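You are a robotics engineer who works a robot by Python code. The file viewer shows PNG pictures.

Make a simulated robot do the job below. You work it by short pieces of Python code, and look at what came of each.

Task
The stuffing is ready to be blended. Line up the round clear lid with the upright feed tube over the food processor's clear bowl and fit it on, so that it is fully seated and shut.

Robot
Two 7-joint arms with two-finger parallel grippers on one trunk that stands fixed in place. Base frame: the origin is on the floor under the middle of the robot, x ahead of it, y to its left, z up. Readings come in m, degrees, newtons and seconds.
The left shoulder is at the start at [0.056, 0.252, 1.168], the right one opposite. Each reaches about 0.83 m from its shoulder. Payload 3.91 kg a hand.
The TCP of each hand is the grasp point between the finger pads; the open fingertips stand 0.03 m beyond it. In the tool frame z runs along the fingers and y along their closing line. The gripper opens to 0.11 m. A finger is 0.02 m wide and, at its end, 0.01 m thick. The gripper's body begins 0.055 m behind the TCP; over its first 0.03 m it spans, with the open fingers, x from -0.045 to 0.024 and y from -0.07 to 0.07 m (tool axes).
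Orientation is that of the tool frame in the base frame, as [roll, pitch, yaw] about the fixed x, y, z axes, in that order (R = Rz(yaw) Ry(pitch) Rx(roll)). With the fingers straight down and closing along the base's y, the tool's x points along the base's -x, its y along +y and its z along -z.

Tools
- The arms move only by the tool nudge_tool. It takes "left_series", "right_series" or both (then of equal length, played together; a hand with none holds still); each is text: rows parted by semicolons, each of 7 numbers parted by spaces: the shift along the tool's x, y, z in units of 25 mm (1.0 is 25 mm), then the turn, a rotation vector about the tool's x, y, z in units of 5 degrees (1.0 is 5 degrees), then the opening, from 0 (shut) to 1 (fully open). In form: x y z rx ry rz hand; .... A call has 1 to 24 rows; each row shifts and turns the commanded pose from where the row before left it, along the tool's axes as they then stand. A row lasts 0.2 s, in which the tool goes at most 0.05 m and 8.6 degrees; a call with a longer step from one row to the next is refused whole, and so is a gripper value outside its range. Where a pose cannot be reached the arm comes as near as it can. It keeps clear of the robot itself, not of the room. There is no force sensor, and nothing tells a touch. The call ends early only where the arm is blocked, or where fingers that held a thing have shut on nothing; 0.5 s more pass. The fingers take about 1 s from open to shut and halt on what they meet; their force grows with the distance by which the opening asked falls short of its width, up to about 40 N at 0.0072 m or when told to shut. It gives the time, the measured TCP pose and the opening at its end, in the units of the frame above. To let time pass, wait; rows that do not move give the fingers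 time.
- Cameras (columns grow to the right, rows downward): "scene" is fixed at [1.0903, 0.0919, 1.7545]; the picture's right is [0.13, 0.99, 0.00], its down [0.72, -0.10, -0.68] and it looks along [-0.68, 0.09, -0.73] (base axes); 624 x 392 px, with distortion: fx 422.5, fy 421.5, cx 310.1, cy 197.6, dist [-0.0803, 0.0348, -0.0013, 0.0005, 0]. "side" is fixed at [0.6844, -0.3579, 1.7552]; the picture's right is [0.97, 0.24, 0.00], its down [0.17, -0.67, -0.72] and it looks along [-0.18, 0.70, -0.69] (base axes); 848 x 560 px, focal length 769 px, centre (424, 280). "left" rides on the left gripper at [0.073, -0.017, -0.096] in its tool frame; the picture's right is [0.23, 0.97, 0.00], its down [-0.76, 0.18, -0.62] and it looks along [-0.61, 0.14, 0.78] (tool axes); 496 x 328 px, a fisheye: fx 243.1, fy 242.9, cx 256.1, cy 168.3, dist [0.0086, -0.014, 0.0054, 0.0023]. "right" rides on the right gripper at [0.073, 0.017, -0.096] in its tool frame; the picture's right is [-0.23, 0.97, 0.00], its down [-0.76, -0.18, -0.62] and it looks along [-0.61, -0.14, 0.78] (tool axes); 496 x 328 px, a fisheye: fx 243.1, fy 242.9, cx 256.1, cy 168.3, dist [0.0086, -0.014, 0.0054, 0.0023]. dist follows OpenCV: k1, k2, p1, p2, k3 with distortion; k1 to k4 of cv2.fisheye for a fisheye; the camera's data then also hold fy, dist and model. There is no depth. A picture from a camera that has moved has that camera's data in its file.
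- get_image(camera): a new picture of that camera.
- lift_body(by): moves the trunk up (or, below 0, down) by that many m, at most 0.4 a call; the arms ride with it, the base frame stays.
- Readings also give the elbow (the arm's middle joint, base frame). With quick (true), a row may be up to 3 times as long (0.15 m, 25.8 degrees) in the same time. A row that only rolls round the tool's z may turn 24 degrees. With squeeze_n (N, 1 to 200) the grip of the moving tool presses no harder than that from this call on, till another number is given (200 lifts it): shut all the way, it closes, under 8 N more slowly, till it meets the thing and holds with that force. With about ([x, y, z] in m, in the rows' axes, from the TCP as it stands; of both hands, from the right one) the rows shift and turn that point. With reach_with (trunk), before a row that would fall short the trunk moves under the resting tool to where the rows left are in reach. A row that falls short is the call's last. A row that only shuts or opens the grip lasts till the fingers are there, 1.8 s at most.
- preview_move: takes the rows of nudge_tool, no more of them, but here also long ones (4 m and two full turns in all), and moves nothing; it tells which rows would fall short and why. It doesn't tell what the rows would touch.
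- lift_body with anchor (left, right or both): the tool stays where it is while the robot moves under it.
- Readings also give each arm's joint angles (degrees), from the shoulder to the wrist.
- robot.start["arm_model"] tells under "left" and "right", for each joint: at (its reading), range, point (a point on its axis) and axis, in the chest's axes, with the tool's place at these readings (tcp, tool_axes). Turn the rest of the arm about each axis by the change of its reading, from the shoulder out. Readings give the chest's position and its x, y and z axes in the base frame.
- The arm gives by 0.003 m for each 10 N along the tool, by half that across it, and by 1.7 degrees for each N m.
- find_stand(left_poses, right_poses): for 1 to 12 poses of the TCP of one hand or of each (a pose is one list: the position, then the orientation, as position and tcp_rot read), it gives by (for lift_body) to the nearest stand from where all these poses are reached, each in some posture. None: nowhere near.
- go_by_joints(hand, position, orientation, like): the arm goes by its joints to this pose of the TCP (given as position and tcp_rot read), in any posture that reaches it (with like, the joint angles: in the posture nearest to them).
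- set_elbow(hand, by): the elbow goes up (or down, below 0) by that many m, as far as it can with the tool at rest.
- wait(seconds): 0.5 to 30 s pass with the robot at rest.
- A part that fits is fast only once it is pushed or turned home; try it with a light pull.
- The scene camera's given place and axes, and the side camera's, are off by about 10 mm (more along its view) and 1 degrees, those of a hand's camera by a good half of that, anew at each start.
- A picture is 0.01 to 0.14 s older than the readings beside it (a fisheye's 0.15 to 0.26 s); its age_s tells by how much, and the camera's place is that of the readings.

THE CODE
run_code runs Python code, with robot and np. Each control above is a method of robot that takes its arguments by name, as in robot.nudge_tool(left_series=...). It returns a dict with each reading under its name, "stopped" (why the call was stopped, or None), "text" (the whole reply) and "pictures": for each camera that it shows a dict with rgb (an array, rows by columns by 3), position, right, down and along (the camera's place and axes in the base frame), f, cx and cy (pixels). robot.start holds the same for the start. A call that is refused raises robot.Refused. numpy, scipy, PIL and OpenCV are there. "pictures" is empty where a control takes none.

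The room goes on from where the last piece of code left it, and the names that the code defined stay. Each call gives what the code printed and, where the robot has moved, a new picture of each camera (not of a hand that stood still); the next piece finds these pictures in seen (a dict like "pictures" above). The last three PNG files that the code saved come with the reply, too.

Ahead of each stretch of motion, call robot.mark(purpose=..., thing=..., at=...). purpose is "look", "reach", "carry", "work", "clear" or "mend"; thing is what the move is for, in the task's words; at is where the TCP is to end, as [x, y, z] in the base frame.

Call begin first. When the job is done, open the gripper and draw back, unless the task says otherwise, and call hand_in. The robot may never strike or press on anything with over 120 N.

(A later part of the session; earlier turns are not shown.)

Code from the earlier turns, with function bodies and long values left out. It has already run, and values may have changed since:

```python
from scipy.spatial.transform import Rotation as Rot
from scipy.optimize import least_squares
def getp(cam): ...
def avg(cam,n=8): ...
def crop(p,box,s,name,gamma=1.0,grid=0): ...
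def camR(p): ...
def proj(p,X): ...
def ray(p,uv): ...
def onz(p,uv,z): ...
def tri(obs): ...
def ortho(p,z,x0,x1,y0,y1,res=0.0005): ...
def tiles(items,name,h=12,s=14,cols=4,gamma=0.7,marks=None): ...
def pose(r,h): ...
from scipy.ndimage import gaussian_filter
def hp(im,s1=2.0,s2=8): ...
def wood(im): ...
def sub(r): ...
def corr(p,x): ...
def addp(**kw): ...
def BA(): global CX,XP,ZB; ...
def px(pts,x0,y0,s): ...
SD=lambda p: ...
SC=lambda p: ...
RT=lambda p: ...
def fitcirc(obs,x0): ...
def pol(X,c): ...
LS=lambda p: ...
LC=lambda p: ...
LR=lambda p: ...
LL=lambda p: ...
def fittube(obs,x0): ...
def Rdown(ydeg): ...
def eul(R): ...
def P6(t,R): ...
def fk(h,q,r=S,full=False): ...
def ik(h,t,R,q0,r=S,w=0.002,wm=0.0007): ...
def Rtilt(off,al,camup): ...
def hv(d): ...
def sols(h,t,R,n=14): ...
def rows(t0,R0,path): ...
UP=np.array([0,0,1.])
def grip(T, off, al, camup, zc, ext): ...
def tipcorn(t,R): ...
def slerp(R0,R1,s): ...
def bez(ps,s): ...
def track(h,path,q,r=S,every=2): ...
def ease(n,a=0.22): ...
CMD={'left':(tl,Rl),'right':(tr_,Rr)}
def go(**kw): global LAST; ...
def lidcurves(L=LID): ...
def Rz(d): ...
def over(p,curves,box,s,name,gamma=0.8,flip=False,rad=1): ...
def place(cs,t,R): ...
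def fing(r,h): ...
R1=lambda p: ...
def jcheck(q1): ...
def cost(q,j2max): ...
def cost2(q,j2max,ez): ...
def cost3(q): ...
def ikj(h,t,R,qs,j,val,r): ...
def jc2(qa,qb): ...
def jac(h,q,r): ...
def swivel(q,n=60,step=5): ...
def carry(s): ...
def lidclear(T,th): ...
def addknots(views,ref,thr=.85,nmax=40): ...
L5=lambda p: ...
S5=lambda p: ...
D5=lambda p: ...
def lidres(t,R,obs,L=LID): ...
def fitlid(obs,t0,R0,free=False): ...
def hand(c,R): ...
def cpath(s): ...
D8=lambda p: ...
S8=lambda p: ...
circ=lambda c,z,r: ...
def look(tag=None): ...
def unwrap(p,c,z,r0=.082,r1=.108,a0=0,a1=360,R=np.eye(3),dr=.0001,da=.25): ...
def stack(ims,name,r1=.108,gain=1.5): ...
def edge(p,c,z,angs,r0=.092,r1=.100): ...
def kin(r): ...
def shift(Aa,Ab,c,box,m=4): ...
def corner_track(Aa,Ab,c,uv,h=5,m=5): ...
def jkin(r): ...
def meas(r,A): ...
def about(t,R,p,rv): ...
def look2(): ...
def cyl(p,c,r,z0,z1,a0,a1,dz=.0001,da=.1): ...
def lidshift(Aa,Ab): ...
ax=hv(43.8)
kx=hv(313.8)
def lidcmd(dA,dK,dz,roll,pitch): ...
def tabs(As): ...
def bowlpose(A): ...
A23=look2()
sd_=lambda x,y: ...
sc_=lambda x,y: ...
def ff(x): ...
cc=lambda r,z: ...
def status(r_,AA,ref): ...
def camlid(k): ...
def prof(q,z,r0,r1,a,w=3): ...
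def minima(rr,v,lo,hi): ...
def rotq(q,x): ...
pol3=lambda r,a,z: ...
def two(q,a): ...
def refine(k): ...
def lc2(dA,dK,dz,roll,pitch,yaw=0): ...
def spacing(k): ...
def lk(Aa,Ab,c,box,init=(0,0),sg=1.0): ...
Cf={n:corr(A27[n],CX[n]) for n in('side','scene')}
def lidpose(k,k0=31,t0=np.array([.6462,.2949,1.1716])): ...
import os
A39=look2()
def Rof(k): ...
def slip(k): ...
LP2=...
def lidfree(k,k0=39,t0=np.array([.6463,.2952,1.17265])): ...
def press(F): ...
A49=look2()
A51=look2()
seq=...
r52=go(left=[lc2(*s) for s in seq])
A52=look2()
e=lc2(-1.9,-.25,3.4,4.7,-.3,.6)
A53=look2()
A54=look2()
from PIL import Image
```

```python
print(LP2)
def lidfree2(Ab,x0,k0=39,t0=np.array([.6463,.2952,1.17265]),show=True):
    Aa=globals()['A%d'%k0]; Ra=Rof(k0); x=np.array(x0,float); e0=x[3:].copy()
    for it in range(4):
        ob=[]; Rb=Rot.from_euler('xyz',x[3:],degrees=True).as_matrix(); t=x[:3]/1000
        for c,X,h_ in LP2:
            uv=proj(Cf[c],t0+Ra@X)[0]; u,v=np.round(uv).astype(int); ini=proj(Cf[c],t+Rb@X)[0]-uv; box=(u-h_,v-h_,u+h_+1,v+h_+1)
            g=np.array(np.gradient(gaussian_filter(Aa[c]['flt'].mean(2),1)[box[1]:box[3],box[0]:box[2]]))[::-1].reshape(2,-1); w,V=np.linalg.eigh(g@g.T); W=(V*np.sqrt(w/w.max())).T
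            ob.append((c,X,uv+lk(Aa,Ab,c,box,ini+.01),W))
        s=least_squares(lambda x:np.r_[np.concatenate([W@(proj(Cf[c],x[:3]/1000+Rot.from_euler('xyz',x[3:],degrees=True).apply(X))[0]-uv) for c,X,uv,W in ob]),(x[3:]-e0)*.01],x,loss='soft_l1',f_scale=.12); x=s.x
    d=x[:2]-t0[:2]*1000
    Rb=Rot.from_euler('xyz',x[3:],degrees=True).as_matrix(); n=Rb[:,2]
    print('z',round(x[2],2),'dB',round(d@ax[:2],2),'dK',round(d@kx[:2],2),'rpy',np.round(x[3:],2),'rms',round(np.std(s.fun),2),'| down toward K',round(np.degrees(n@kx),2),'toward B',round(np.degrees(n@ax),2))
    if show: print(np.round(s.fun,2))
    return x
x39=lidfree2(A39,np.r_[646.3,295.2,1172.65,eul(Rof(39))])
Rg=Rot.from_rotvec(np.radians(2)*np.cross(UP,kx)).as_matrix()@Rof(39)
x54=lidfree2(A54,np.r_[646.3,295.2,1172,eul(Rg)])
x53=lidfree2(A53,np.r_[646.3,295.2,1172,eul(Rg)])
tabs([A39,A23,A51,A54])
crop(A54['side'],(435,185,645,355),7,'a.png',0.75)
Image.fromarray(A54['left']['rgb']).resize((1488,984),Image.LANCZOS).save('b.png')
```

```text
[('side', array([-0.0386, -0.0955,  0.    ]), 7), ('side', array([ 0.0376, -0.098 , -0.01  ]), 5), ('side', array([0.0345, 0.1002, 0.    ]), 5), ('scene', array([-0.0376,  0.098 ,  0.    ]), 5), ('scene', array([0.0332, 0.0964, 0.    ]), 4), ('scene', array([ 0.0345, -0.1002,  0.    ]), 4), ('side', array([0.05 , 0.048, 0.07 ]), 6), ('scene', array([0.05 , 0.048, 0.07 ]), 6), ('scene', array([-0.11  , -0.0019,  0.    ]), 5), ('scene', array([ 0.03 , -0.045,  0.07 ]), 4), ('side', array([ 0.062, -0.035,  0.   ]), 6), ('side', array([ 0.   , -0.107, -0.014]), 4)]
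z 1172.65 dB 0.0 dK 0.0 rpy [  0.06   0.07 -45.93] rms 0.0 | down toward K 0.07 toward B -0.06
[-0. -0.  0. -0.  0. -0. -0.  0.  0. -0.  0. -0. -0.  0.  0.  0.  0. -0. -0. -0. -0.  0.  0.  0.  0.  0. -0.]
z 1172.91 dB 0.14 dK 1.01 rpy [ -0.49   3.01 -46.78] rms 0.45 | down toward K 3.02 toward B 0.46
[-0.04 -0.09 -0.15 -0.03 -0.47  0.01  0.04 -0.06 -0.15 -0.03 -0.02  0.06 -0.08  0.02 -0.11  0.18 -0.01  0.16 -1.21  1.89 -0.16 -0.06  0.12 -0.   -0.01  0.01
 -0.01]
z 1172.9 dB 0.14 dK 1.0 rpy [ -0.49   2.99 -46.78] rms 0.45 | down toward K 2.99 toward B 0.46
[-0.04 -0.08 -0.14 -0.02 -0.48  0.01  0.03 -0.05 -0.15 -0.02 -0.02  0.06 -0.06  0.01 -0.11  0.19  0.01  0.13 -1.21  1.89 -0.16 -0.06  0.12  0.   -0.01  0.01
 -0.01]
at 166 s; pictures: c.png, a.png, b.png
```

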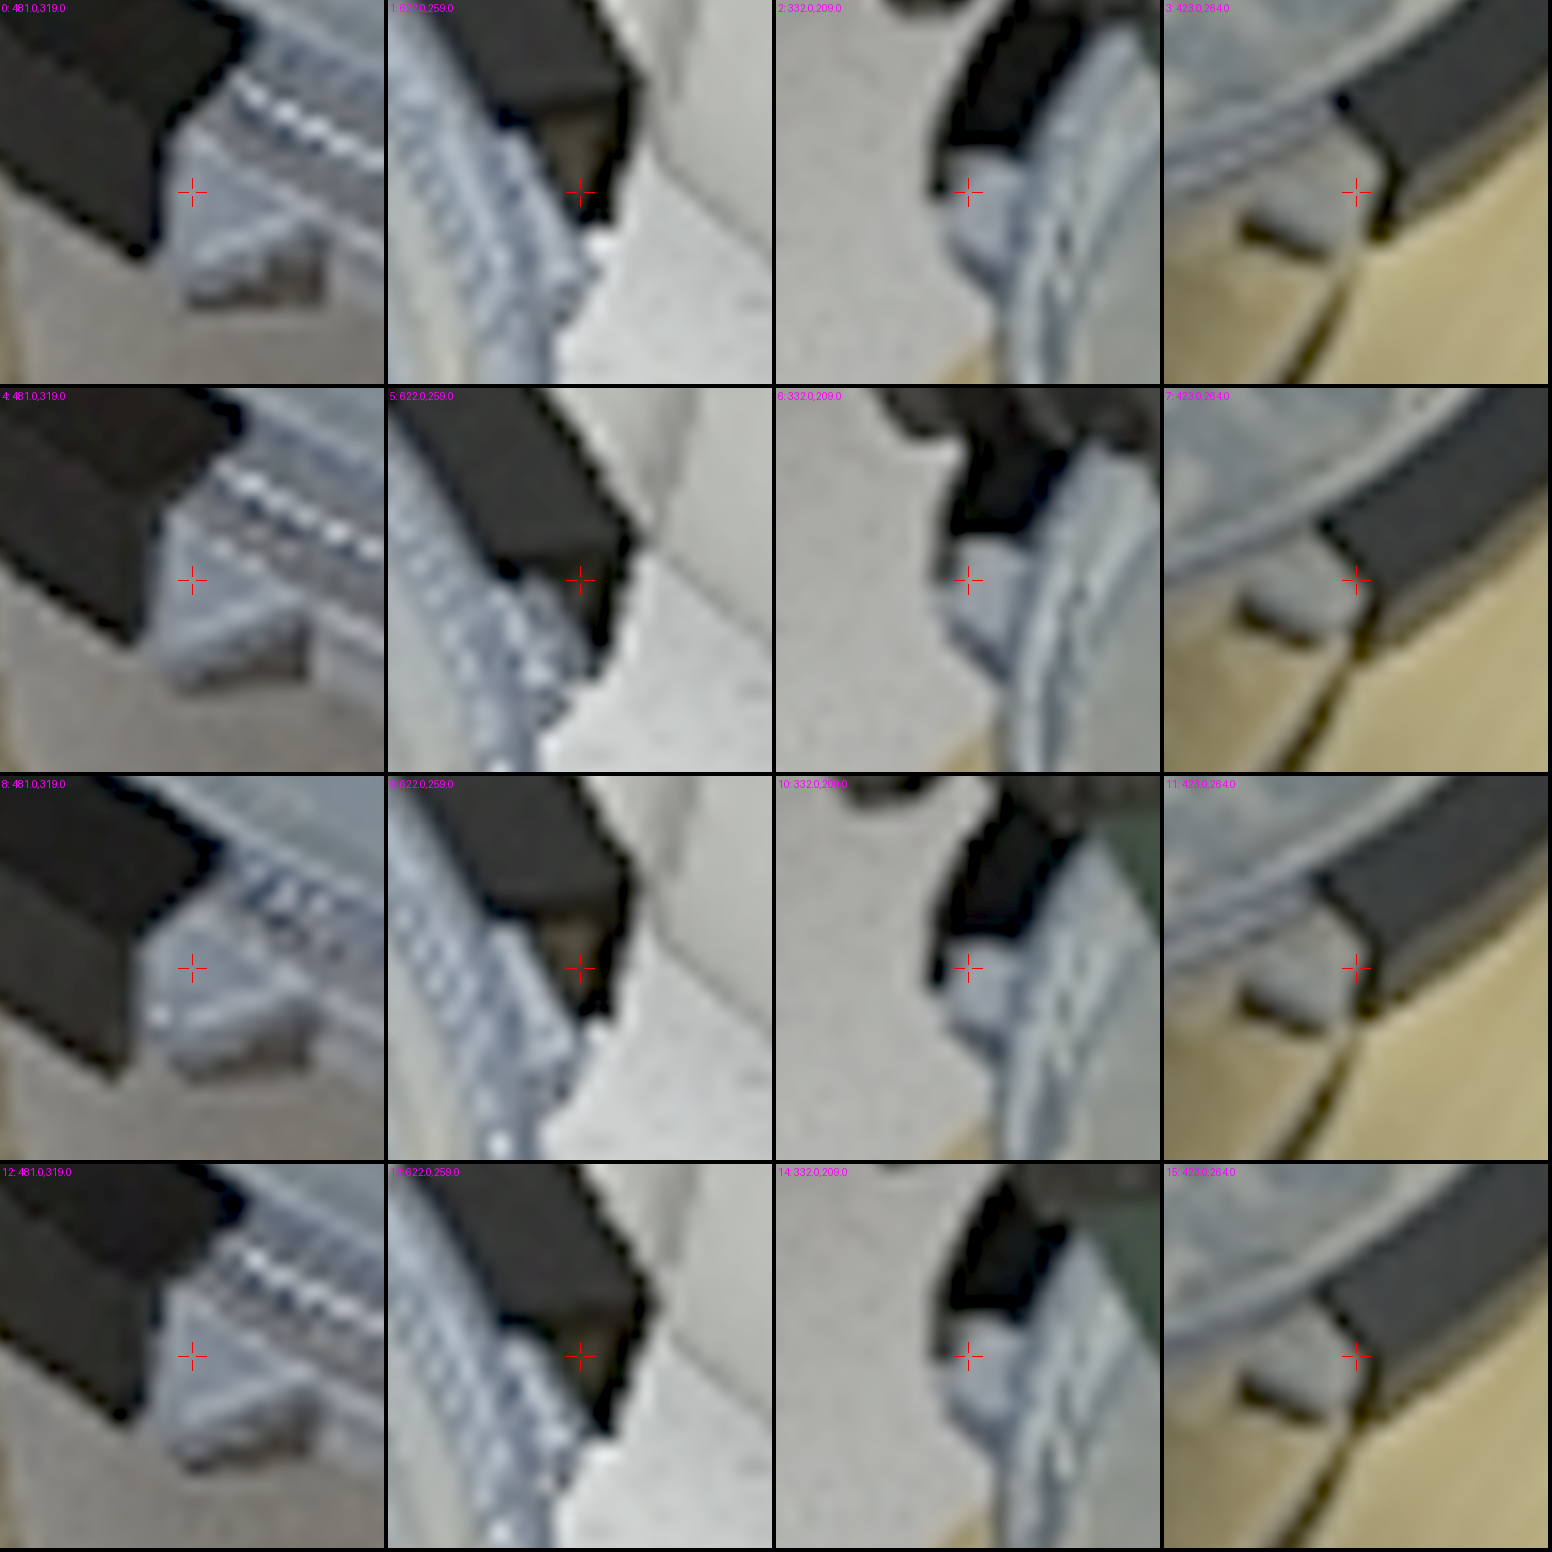

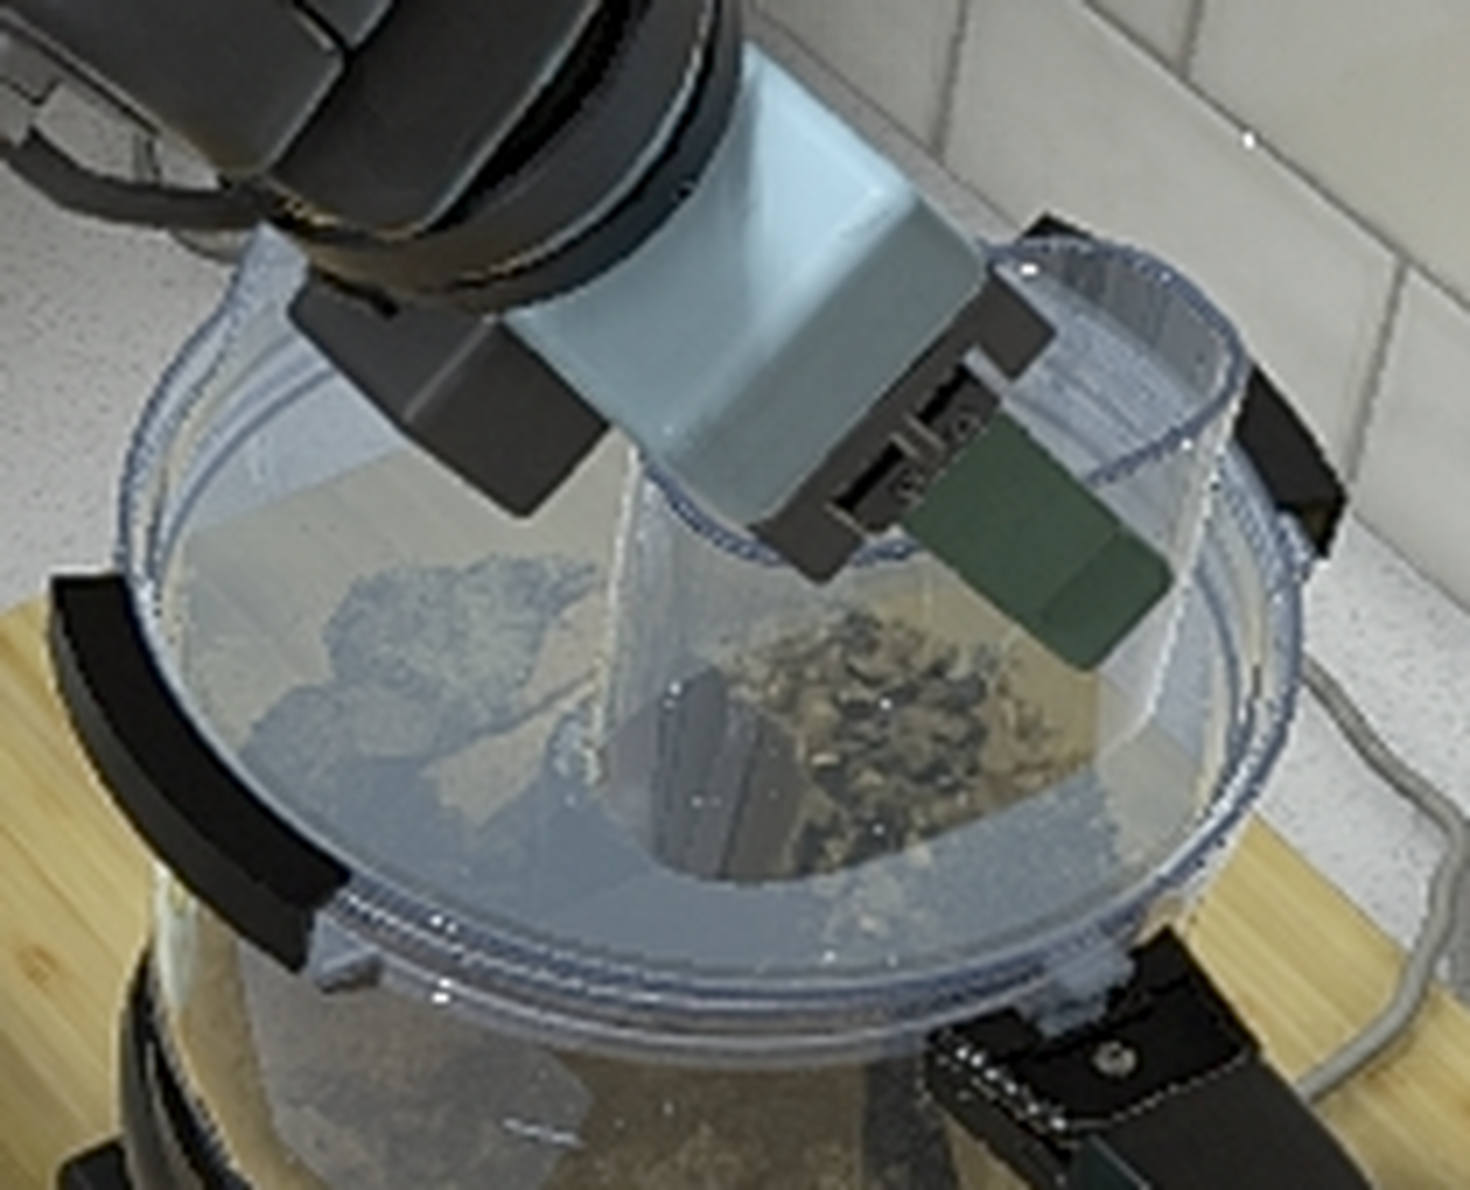

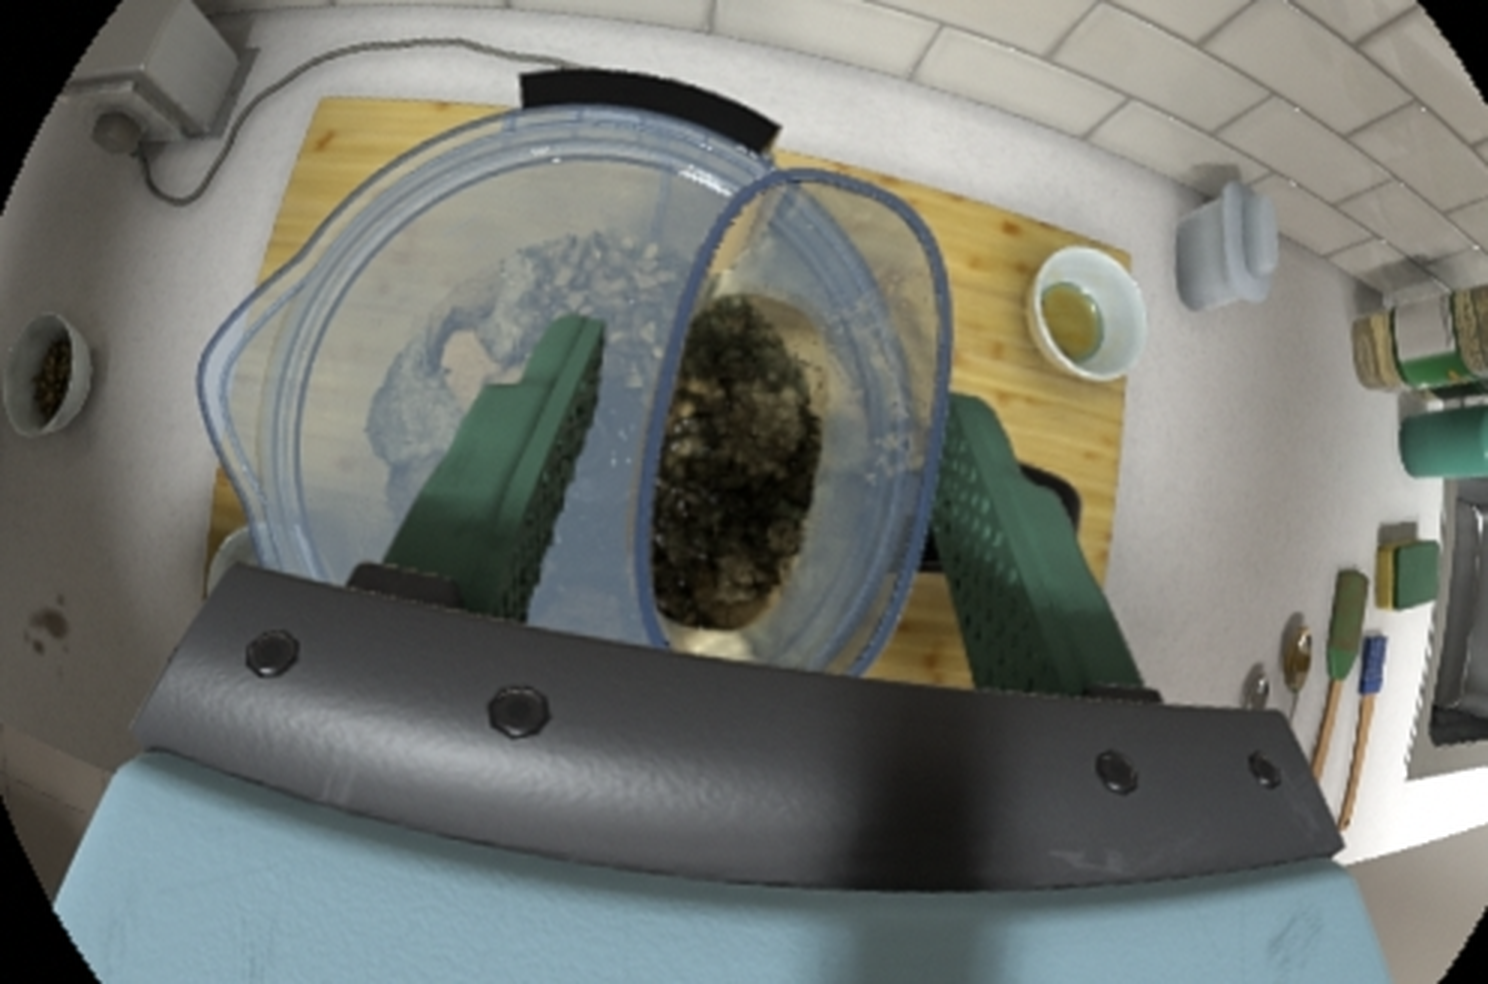

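```python
t53,R53=CMD['left']
Rp=Rot.from_rotvec(np.radians(1.5)*np.cross(UP,kx)).as_matrix()@R53
print(Rp[:,1], kx)
tp=t53-ax*0.010+kx*0.0025; tp[2]=1.1725+0.029+0.001
def top(F,dK=0,dB=0,tilt=0,g=.6):
    R=Rot.from_rotvec(np.radians(tilt)*np.cross(UP,kx)).as_matrix()@Rp
    return (tp-UP*F*0.00024+ax*(F*0.000072+dB/1000)+kx*dK/1000,R,g)
e=top(8)
way=[(t53+(e[0]-t53)*s,slerp(R53,Rp,s),.6) for s in (.12,.34,.58,.78,.9,.96,1)]
print(robot.preview_move(left_series=rows(*CMD['left'],way))['text'])
```

```text
[ 0.6979 -0.716  -0.014 ] [ 0.6921 -0.7218  0.    ]
every row is in reach
at 166 s; pictures: scene, side
```

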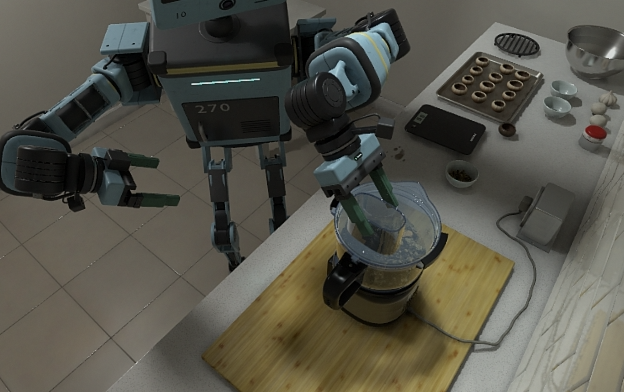

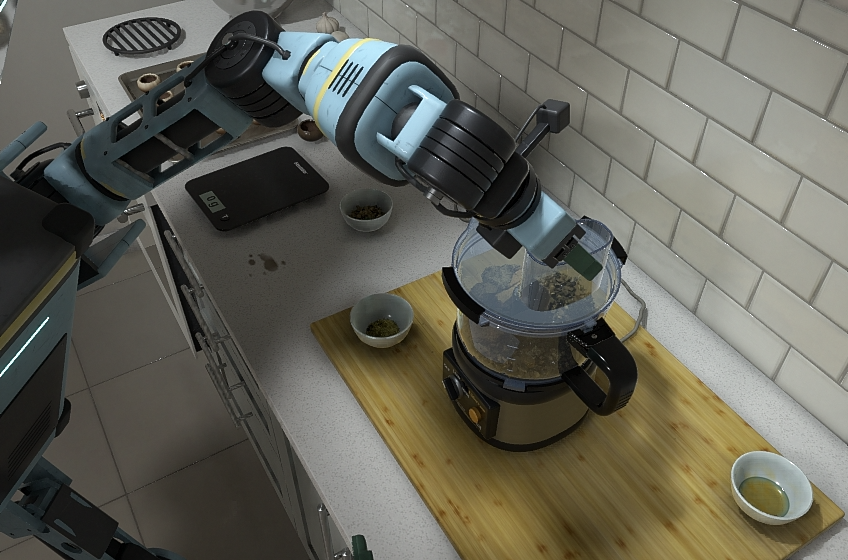

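```python
robot.mark(purpose='work',thing='round clear lid with the upright feed tube',at=[float(v) for v in e[0]])
r55=go(left=way)
A55=look2()
x55=lidfree2(A55,x54); print(bowlpose(A55))
```

```text
time: 167.7
left_position: [0.6628, 0.2475, 1.2022]
left_tcp_rot: [-179.0, -39.9, 43.5]
left_gripper_width: 0.0656
left_joint angles: [148.3, 20.0, -118.9, 69.4, -94.5, 86.2, 86.5]
left_elbow: [0.33, 0.3401, 1.3389]
right_position: [0.514, -0.1306, 1.1918]
right_tcp_rot: [179.7, 55.2, -64.9]
right_gripper_width: 0.1084
right_joint angles: [109.7, 34.0, -58.4, 75.8, 132.3, -95.9, -60.3]
right_elbow: [0.3451, -0.4174, 1.1633]
left joints allow a turn about the tool's z of: [250.0, -80.0]
trunk travel left (down, up): [-0.429, 0.086]
chest position: [0.0364, -0.0003, 1.1759]
chest axes: [[0.9161, 0.0001, -0.4009], [0.0, 1.0, 0.0002], [0.4009, -0.0002, 0.9161]]
left err mm [-0.689   1.9633  1.62  ] deg [ 0.0395 -0.0874 -0.1267]
right err mm [-0.1588 -0.1786 -0.1479] deg [0.1085 0.2402 0.346 ]
z 1172.61 dB 0.11 dK 0.86 rpy [ -0.32   2.3  -46.76] rms 2.79 | down toward K 2.3 toward B 0.29
[ -0.01  -0.01  -0.17  -0.18  -0.41   0.03   0.     0.02  -0.01   0.05   4.36 -12.6   -0.11   0.02  -0.31   0.03   0.15  -0.05  -2.52  -6.17  -0.17  -0.27
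   0.1    0.04   0.    -0.01   0.  ]
(array([-0.32, -0.49, -0.38]), 0.23, 'wall px', np.float64(0.32), np.float64(-1.22))
at 169 s; pictures: scene, left, side, a.png, b.png, c.png
```

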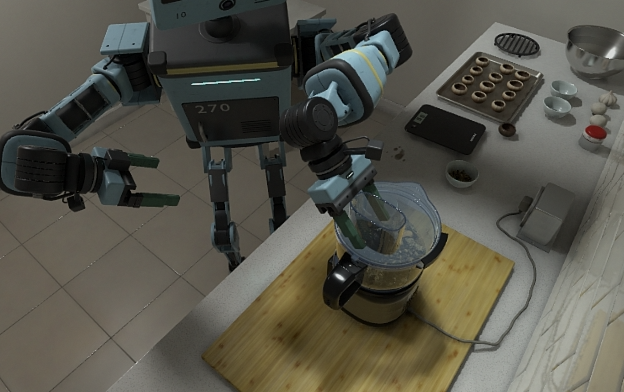

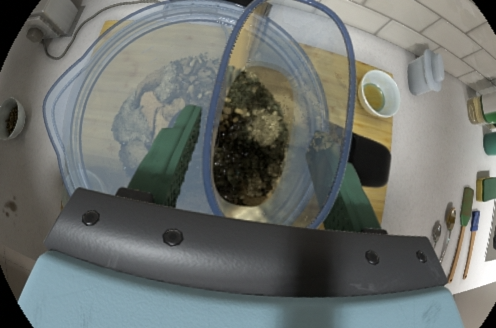

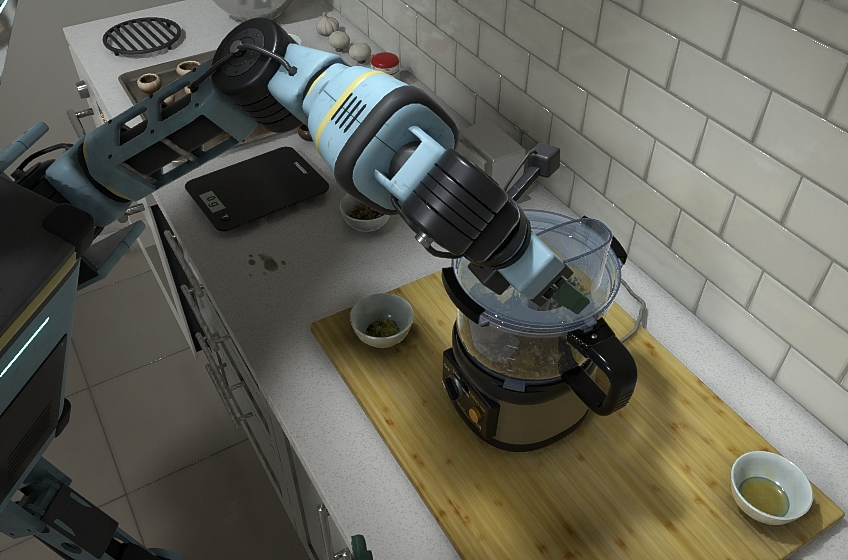

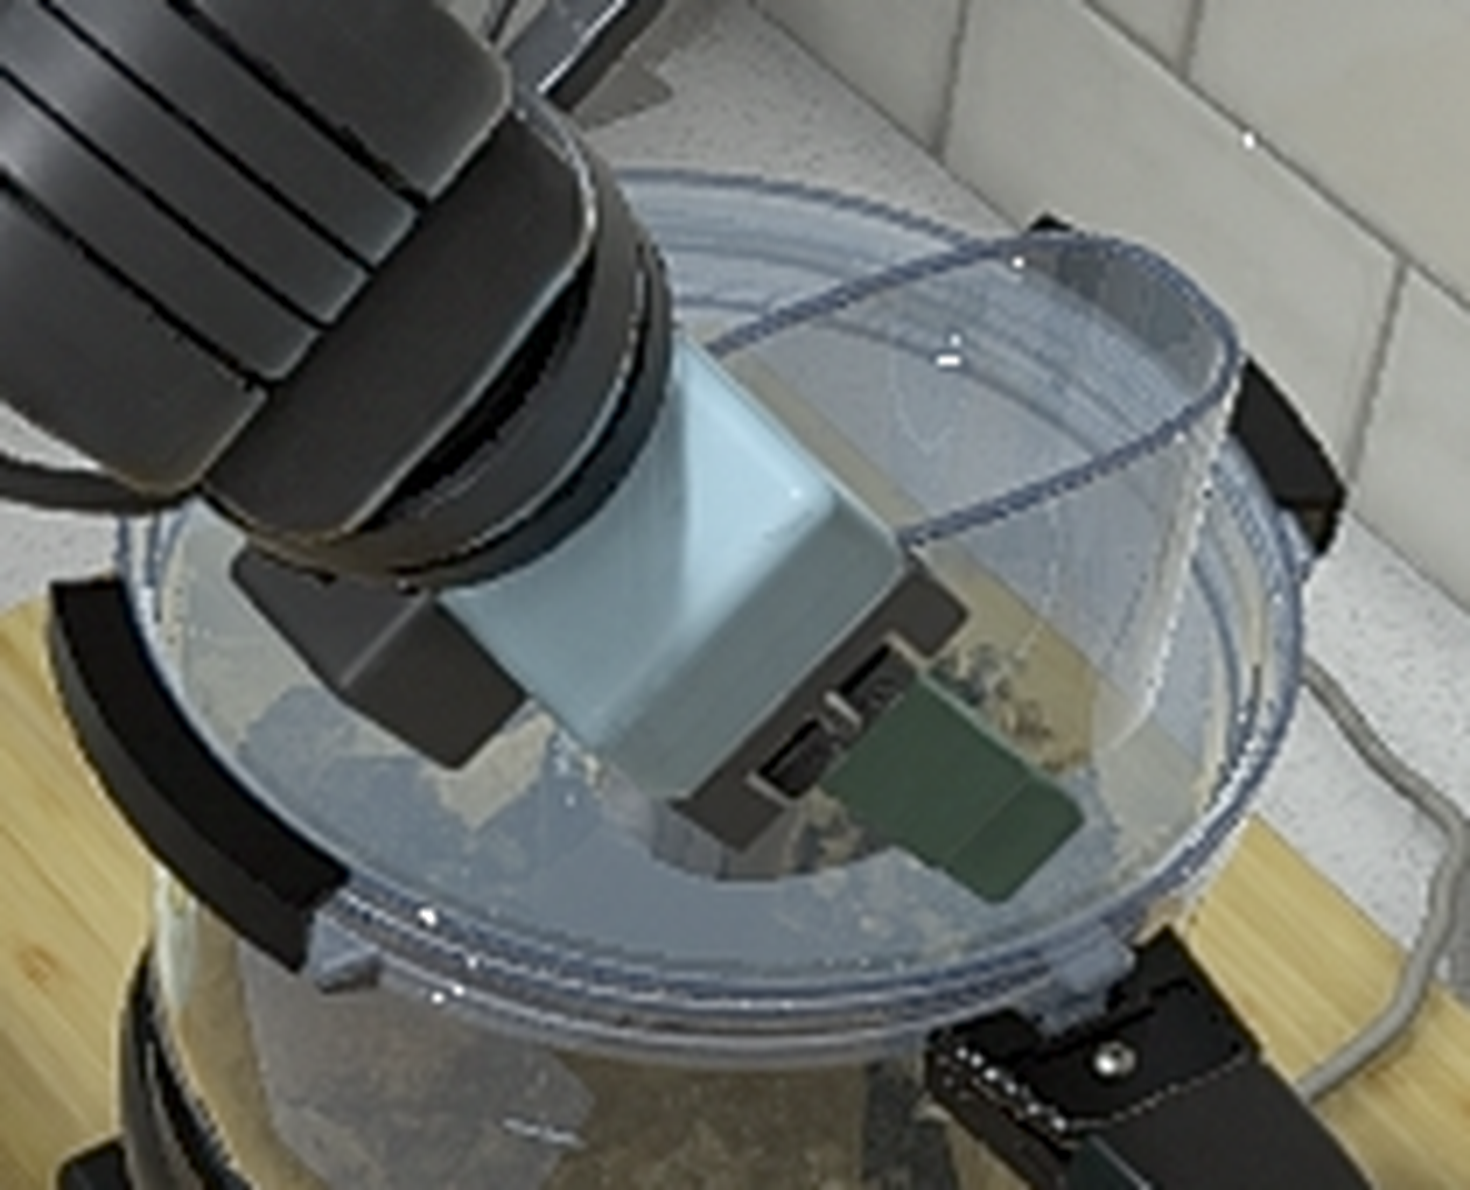

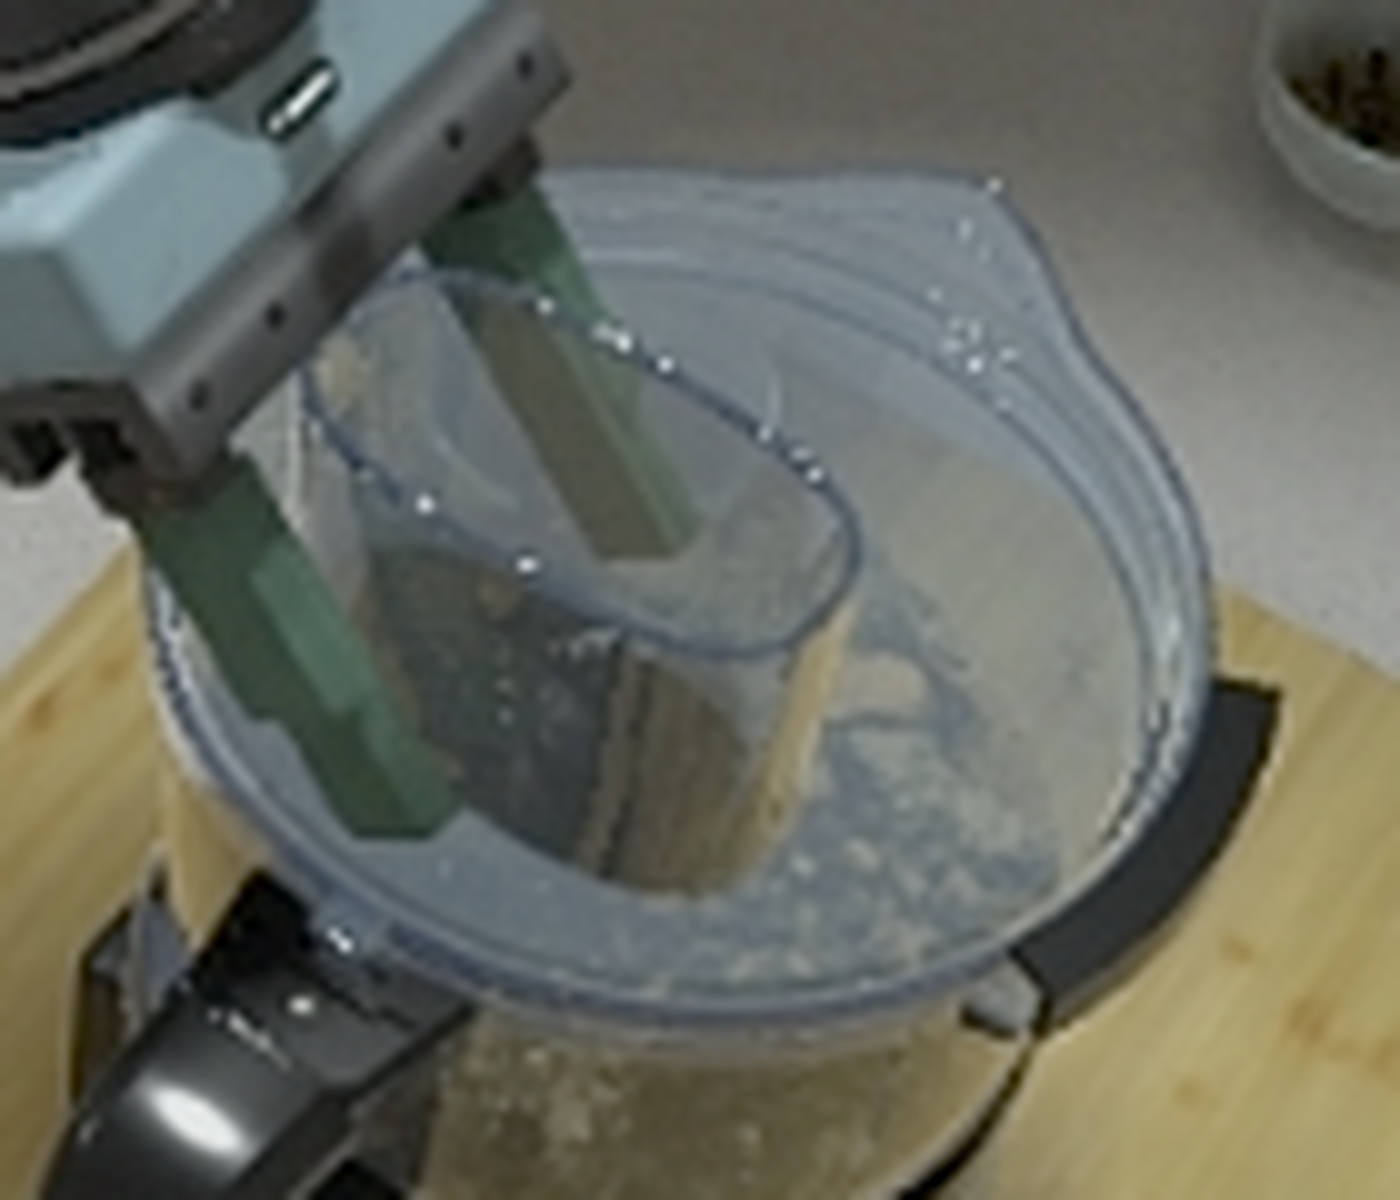

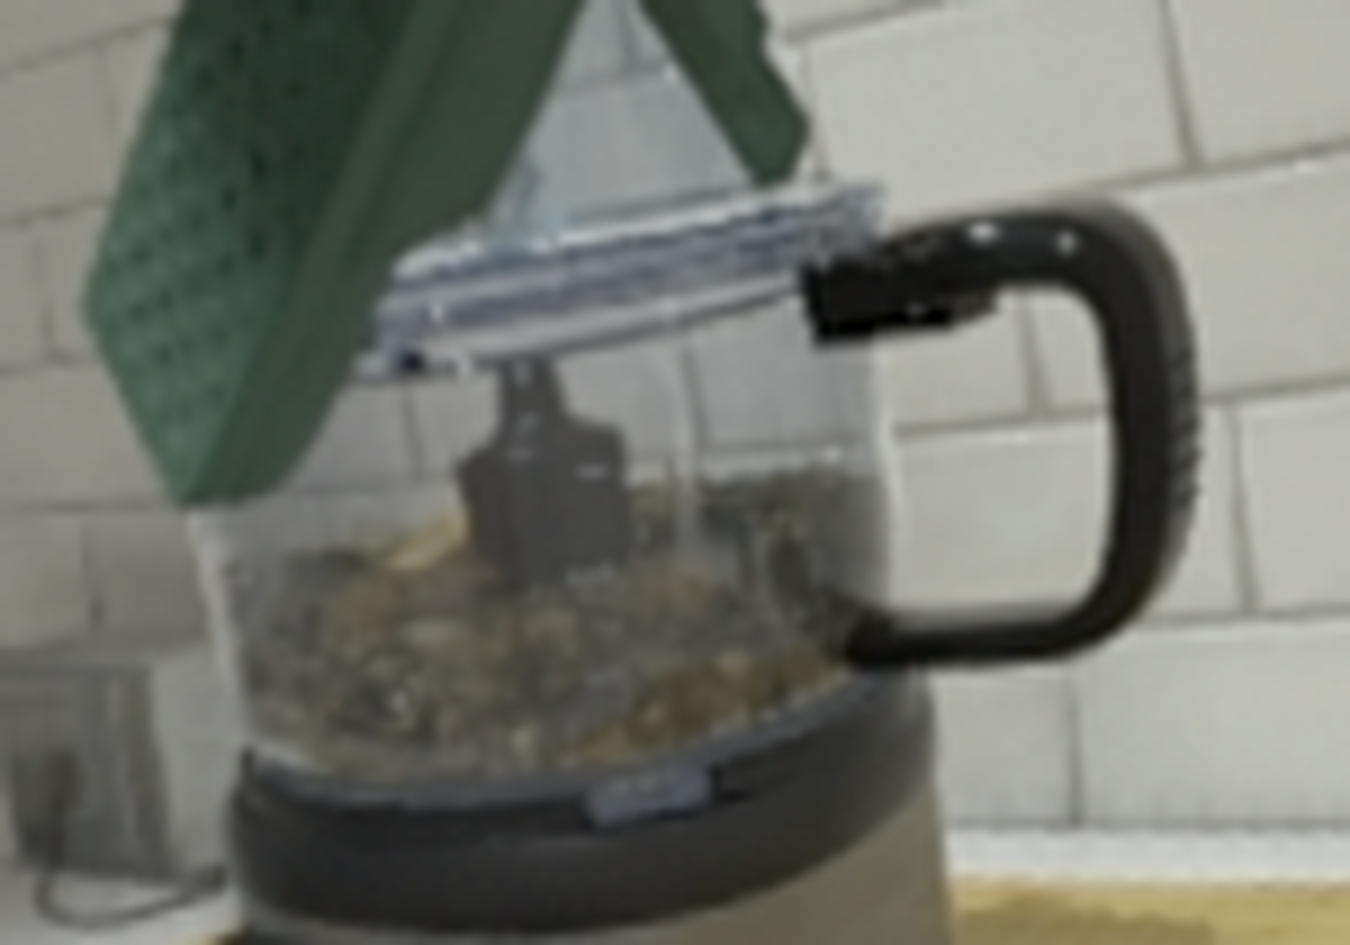

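```python
import io,contextlib,time
T0=time.time()
XS={}
for k in range(13,53):
    if 'A%d'%k in globals() and 'r%d'%k in globals():
        try:
            with contextlib.redirect_stdout(io.StringIO()): x=lidfree(k)
            XS[k]=x
        except Exception as ex: print(k,ex)
    if time.time()-T0>50: print('cut',k); break
XS[54]=x54; XS[55]=x55
def line(k,x):
    R=Rot.from_euler('xyz',x[3:],degrees=True); b=x[:3]+R.apply([0,0,-14]); d=b[:2]-[646.3,295.2]
    bp=bowlpose(globals()['A%d'%k])[0]
    h=[(x[:3]+R.apply(p))[2]-1172.65 for p in([0,0,0],[0,-95,0],[0,95,0],[92,0,0],[-92,0,0])]
    print(k,'C,A,B,K,S',np.round(h,1),'bottom dB %.2f dK %.2f yaw %.1f'%(d@ax[:2],d@kx[:2],x[5]),'| bowl dB %.2f dK %.2f yaw %.2f'%(bp[:2]@ax[:2],bp[:2]@kx[:2],bp[2]))
for k,x in XS.items(): line(k,x)
```

```text
13 C,A,B,K,S [3.3 5.8 0.9 3.3 3.3] bottom dB -0.64 dK -0.35 yaw -45.7 | bowl dB -0.04 dK -0.06 yaw -0.04
14 C,A,B,K,S [ 1.3  6.  -3.4 -0.9  3.5] bottom dB 0.58 dK -0.53 yaw -45.8 | bowl dB -0.42 dK -0.47 yaw -0.08
15 C,A,B,K,S [-2.2 -0.2 -4.3 -2.9 -1.6] bottom dB 0.65 dK -0.42 yaw -45.7 | bowl dB -0.12 dK -0.41 yaw -0.13
16 C,A,B,K,S [-2.3 -0.4 -4.3 -3.  -1.7] bottom dB 0.42 dK -0.73 yaw -45.9 | bowl dB -0.51 dK -0.58 yaw -0.12
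17 C,A,B,K,S [ 1.3  4.1 -1.4  1.1  1.6] bottom dB 0.48 dK -0.40 yaw -45.6 | bowl dB -0.62 dK -0.64 yaw -0.12
18 C,A,B,K,S [-3.3 -0.6 -6.  -3.8 -2.7] bottom dB 0.09 dK -0.94 yaw -46.1 | bowl dB -0.65 dK -0.79 yaw -0.33
19 C,A,B,K,S [-1.8  0.5 -4.  -3.2 -0.4] bottom dB 0.07 dK -0.81 yaw -46.5 | bowl dB -0.76 dK -0.73 yaw -0.39
20 C,A,B,K,S [-1.9  0.2 -4.1 -3.2 -0.7] bottom dB 0.09 dK -0.63 yaw -46.4 | bowl dB -0.72 dK -0.71 yaw -0.42
21 C,A,B,K,S [-1.2 -1.  -1.4 -2.5  0.1] bottom dB -3.83 dK -0.46 yaw -46.7 | bowl dB -2.24 dK 0.27 yaw -1.27
22 C,A,B,K,S [-1.7  0.7 -4.2 -3.3 -0.1] bottom dB 0.05 dK -0.35 yaw -46.7 | bowl dB -0.95 dK -0.40 yaw -0.56
23 C,A,B,K,S [-2.3 -0.  -4.6 -4.2 -0.4] bottom dB 0.00 dK -0.32 yaw -46.5 | bowl dB -0.87 dK -0.20 yaw -0.53
24 C,A,B,K,S [ 1.3 -0.1  2.7  0.5  2.1] bottom dB -0.81 dK 0.03 yaw -47.1 | bowl dB -0.89 dK -0.20 yaw -0.55
25 C,A,B,K,S [-2.6 -4.6 -0.6 -3.5 -1.7] bottom dB -0.77 dK -0.40 yaw -47.3 | bowl dB -0.94 dK -0.19 yaw -0.54
26 C,A,B,K,S [-2.1 -3.9 -0.2 -3.3 -0.8] bottom dB -0.54 dK 0.15 yaw -47.1 | bowl dB -0.54 dK -0.24 yaw -0.54
27 C,A,B,K,S [-2.4 -4.6 -0.3 -3.  -1.9] bottom dB -0.80 dK -0.10 yaw -47.1 | bowl dB -0.80 dK -0.10 yaw -0.44
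28 C,A,B,K,S [-2.7 -4.8 -0.7 -2.9 -2.5] bottom dB -0.78 dK -0.12 yaw -47.0 | bowl dB -0.75 dK -0.04 yaw -0.47
29 C,A,B,K,S [-1.9 -3.3 -0.5 -2.6 -1.3] bottom dB 0.15 dK -0.09 yaw -46.9 | bowl dB -0.11 dK -0.48 yaw -0.26
30 C,A,B,K,S [-1.3 -2.5 -0.  -0.4 -2.1] bottom dB -0.09 dK 0.14 yaw -46.6 | bowl dB -0.21 dK 0.19 yaw -0.08
31 C,A,B,K,S [-1.2 -2.2 -0.1 -0.9 -1.5] bottom dB -0.04 dK 0.38 yaw -46.5 | bowl dB 0.02 dK 0.24 yaw -0.08
32 C,A,B,K,S [-1.2 -2.2 -0.2 -0.3 -2.1] bottom dB 0.02 dK -0.86 yaw -47.0 | bowl dB -0.12 dK -0.39 yaw -0.44
33 C,A,B,K,S [1.2 1.5 1.  1.7 0.7] bottom dB 0.88 dK 0.71 yaw -46.1 | bowl dB 0.05 dK 0.27 yaw -0.08
34 C,A,B,K,S [-0.9 -0.1 -1.8 -0.7 -1.2] bottom dB 0.69 dK 0.01 yaw -46.2 | bowl dB 0.03 dK 0.25 yaw -0.08
35 C,A,B,K,S [-1.   0.1 -2.1 -0.5 -1.5] bottom dB 0.60 dK -0.03 yaw -46.3 | bowl dB -0.08 dK 0.17 yaw -0.07
36 C,A,B,K,S [ 0.1  0.2  0.   0.5 -0.2] bottom dB 0.59 dK 0.66 yaw -46.3 | bowl dB -0.19 dK 0.19 yaw -0.08
37 C,A,B,K,S [1.6 1.6 1.5 2.4 0.7] bottom dB -0.17 dK 0.98 yaw -46.3 | bowl dB -0.18 dK 0.19 yaw -0.08
38 C,A,B,K,S [-0.2 -0.4  0.1  0.  -0.4] bottom dB -0.21 dK -0.23 yaw -46.1 | bowl dB -0.33 dK -0.04 yaw -0.03
39 C,A,B,K,S [ 0.  -0.1  0.1 -0.1  0.1] bottom dB 0.02 dK -0.02 yaw -45.9 | bowl dB -0.35 dK -0.08 yaw -0.02
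40 C,A,B,K,S [-0.2 -0.2 -0.2 -0.5  0.1] bottom dB -0.02 dK -0.19 yaw -45.9 | bowl dB -0.36 dK -0.13 yaw -0.03
41 C,A,B,K,S [-0.2 -0.3 -0.1 -0.8  0.4] bottom dB -0.06 dK -0.67 yaw -46.0 | bowl dB -0.35 dK -0.31 yaw -0.15
42 C,A,B,K,S [2.8 2.9 2.7 2.9 2.7] bottom dB -0.17 dK 0.38 yaw -45.9 | bowl dB -0.41 dK -0.34 yaw -0.21
43 C,A,B,K,S [ 0.2  0.1  0.2  0.5 -0.2] bottom dB -0.32 dK 0.49 yaw -46.5 | bowl dB -0.41 dK -0.19 yaw -0.24
44 C,A,B,K,S [8.4 8.7 8.2 9.2 7.7] bottom dB 1.25 dK 0.96 yaw -46.4 | bowl dB -0.39 dK -0.17 yaw -0.24
45 C,A,B,K,S [3.5 4.2 2.9 4.7 2.4] bottom dB -0.61 dK 0.37 yaw -46.4 | bowl dB -0.41 dK -0.16 yaw -0.24
46 C,A,B,K,S [2.8 4.3 1.4 4.2 1.4] bottom dB -0.71 dK 0.30 yaw -46.5 | bowl dB -0.57 dK -0.19 yaw -0.24
47 C,A,B,K,S [5.6 6.5 4.8 6.4 4.9] bottom dB 0.18 dK 1.16 yaw -46.8 | bowl dB -0.63 dK -0.19 yaw -0.24
48 C,A,B,K,S [1.4 0.9 1.9 1.2 1.6] bottom dB 0.36 dK 0.19 yaw -46.7 | bowl dB -0.61 dK -0.20 yaw -0.25
49 C,A,B,K,S [-0.2 -0.3 -0.1 -0.7  0.3] bottom dB -0.27 dK -0.21 yaw -46.4 | bowl dB -0.64 dK -0.23 yaw -0.25
50 C,A,B,K,S [-2.  -4.8  0.8 -1.9 -2.2] bottom dB -0.55 dK -0.38 yaw -46.7 | bowl dB -0.35 dK -0.36 yaw -0.57
51 C,A,B,K,S [-2.6 -4.6 -0.7 -3.1 -2.2] bottom dB -0.54 dK -0.50 yaw -46.7 | bowl dB -0.37 dK -0.35 yaw -0.57
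52 C,A,B,K,S [2.8 2.5 3.1 2.8 2.8] bottom dB -0.20 dK 0.57 yaw -46.5 | bowl dB -0.66 dK -0.19 yaw -0.24
54 C,A,B,K,S [ 0.3  1.1 -0.6 -4.6  5.1] bottom dB 0.02 dK 0.27 yaw -46.8 | bowl dB -0.68 dK -0.20 yaw -0.24
55 C,A,B,K,S [-0.   0.5 -0.6 -3.7  3.7] bottom dB 0.04 dK 0.30 yaw -46.8 | bowl dB -0.57 dK 0.13 yaw -0.38
at 169 s; pictures: none, as the robot has not moved
```

```python
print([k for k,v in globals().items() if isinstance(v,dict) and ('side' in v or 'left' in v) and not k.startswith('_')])
S=robot.start['pictures']
crop(S['side'],(435,195,655,395),7,'a.png',0.75)
crop(S['scene'],(315,170,455,315),10,'b.png',0.7)
crop(A54['left'],(130,10,300,90),9,'c.png',0.8)
```

```text
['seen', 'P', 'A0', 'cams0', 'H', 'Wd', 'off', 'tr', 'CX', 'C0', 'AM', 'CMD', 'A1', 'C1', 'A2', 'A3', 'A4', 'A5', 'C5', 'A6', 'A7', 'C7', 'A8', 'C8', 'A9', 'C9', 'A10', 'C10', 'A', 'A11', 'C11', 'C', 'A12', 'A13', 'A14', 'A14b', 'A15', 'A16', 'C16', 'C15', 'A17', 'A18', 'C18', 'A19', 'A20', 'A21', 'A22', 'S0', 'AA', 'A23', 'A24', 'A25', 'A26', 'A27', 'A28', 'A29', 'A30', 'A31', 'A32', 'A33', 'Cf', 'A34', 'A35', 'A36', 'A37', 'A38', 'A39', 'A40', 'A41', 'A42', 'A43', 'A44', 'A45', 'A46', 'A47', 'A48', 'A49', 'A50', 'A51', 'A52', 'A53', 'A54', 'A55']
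at 169 s; pictures: a.png, b.png, c.png
```

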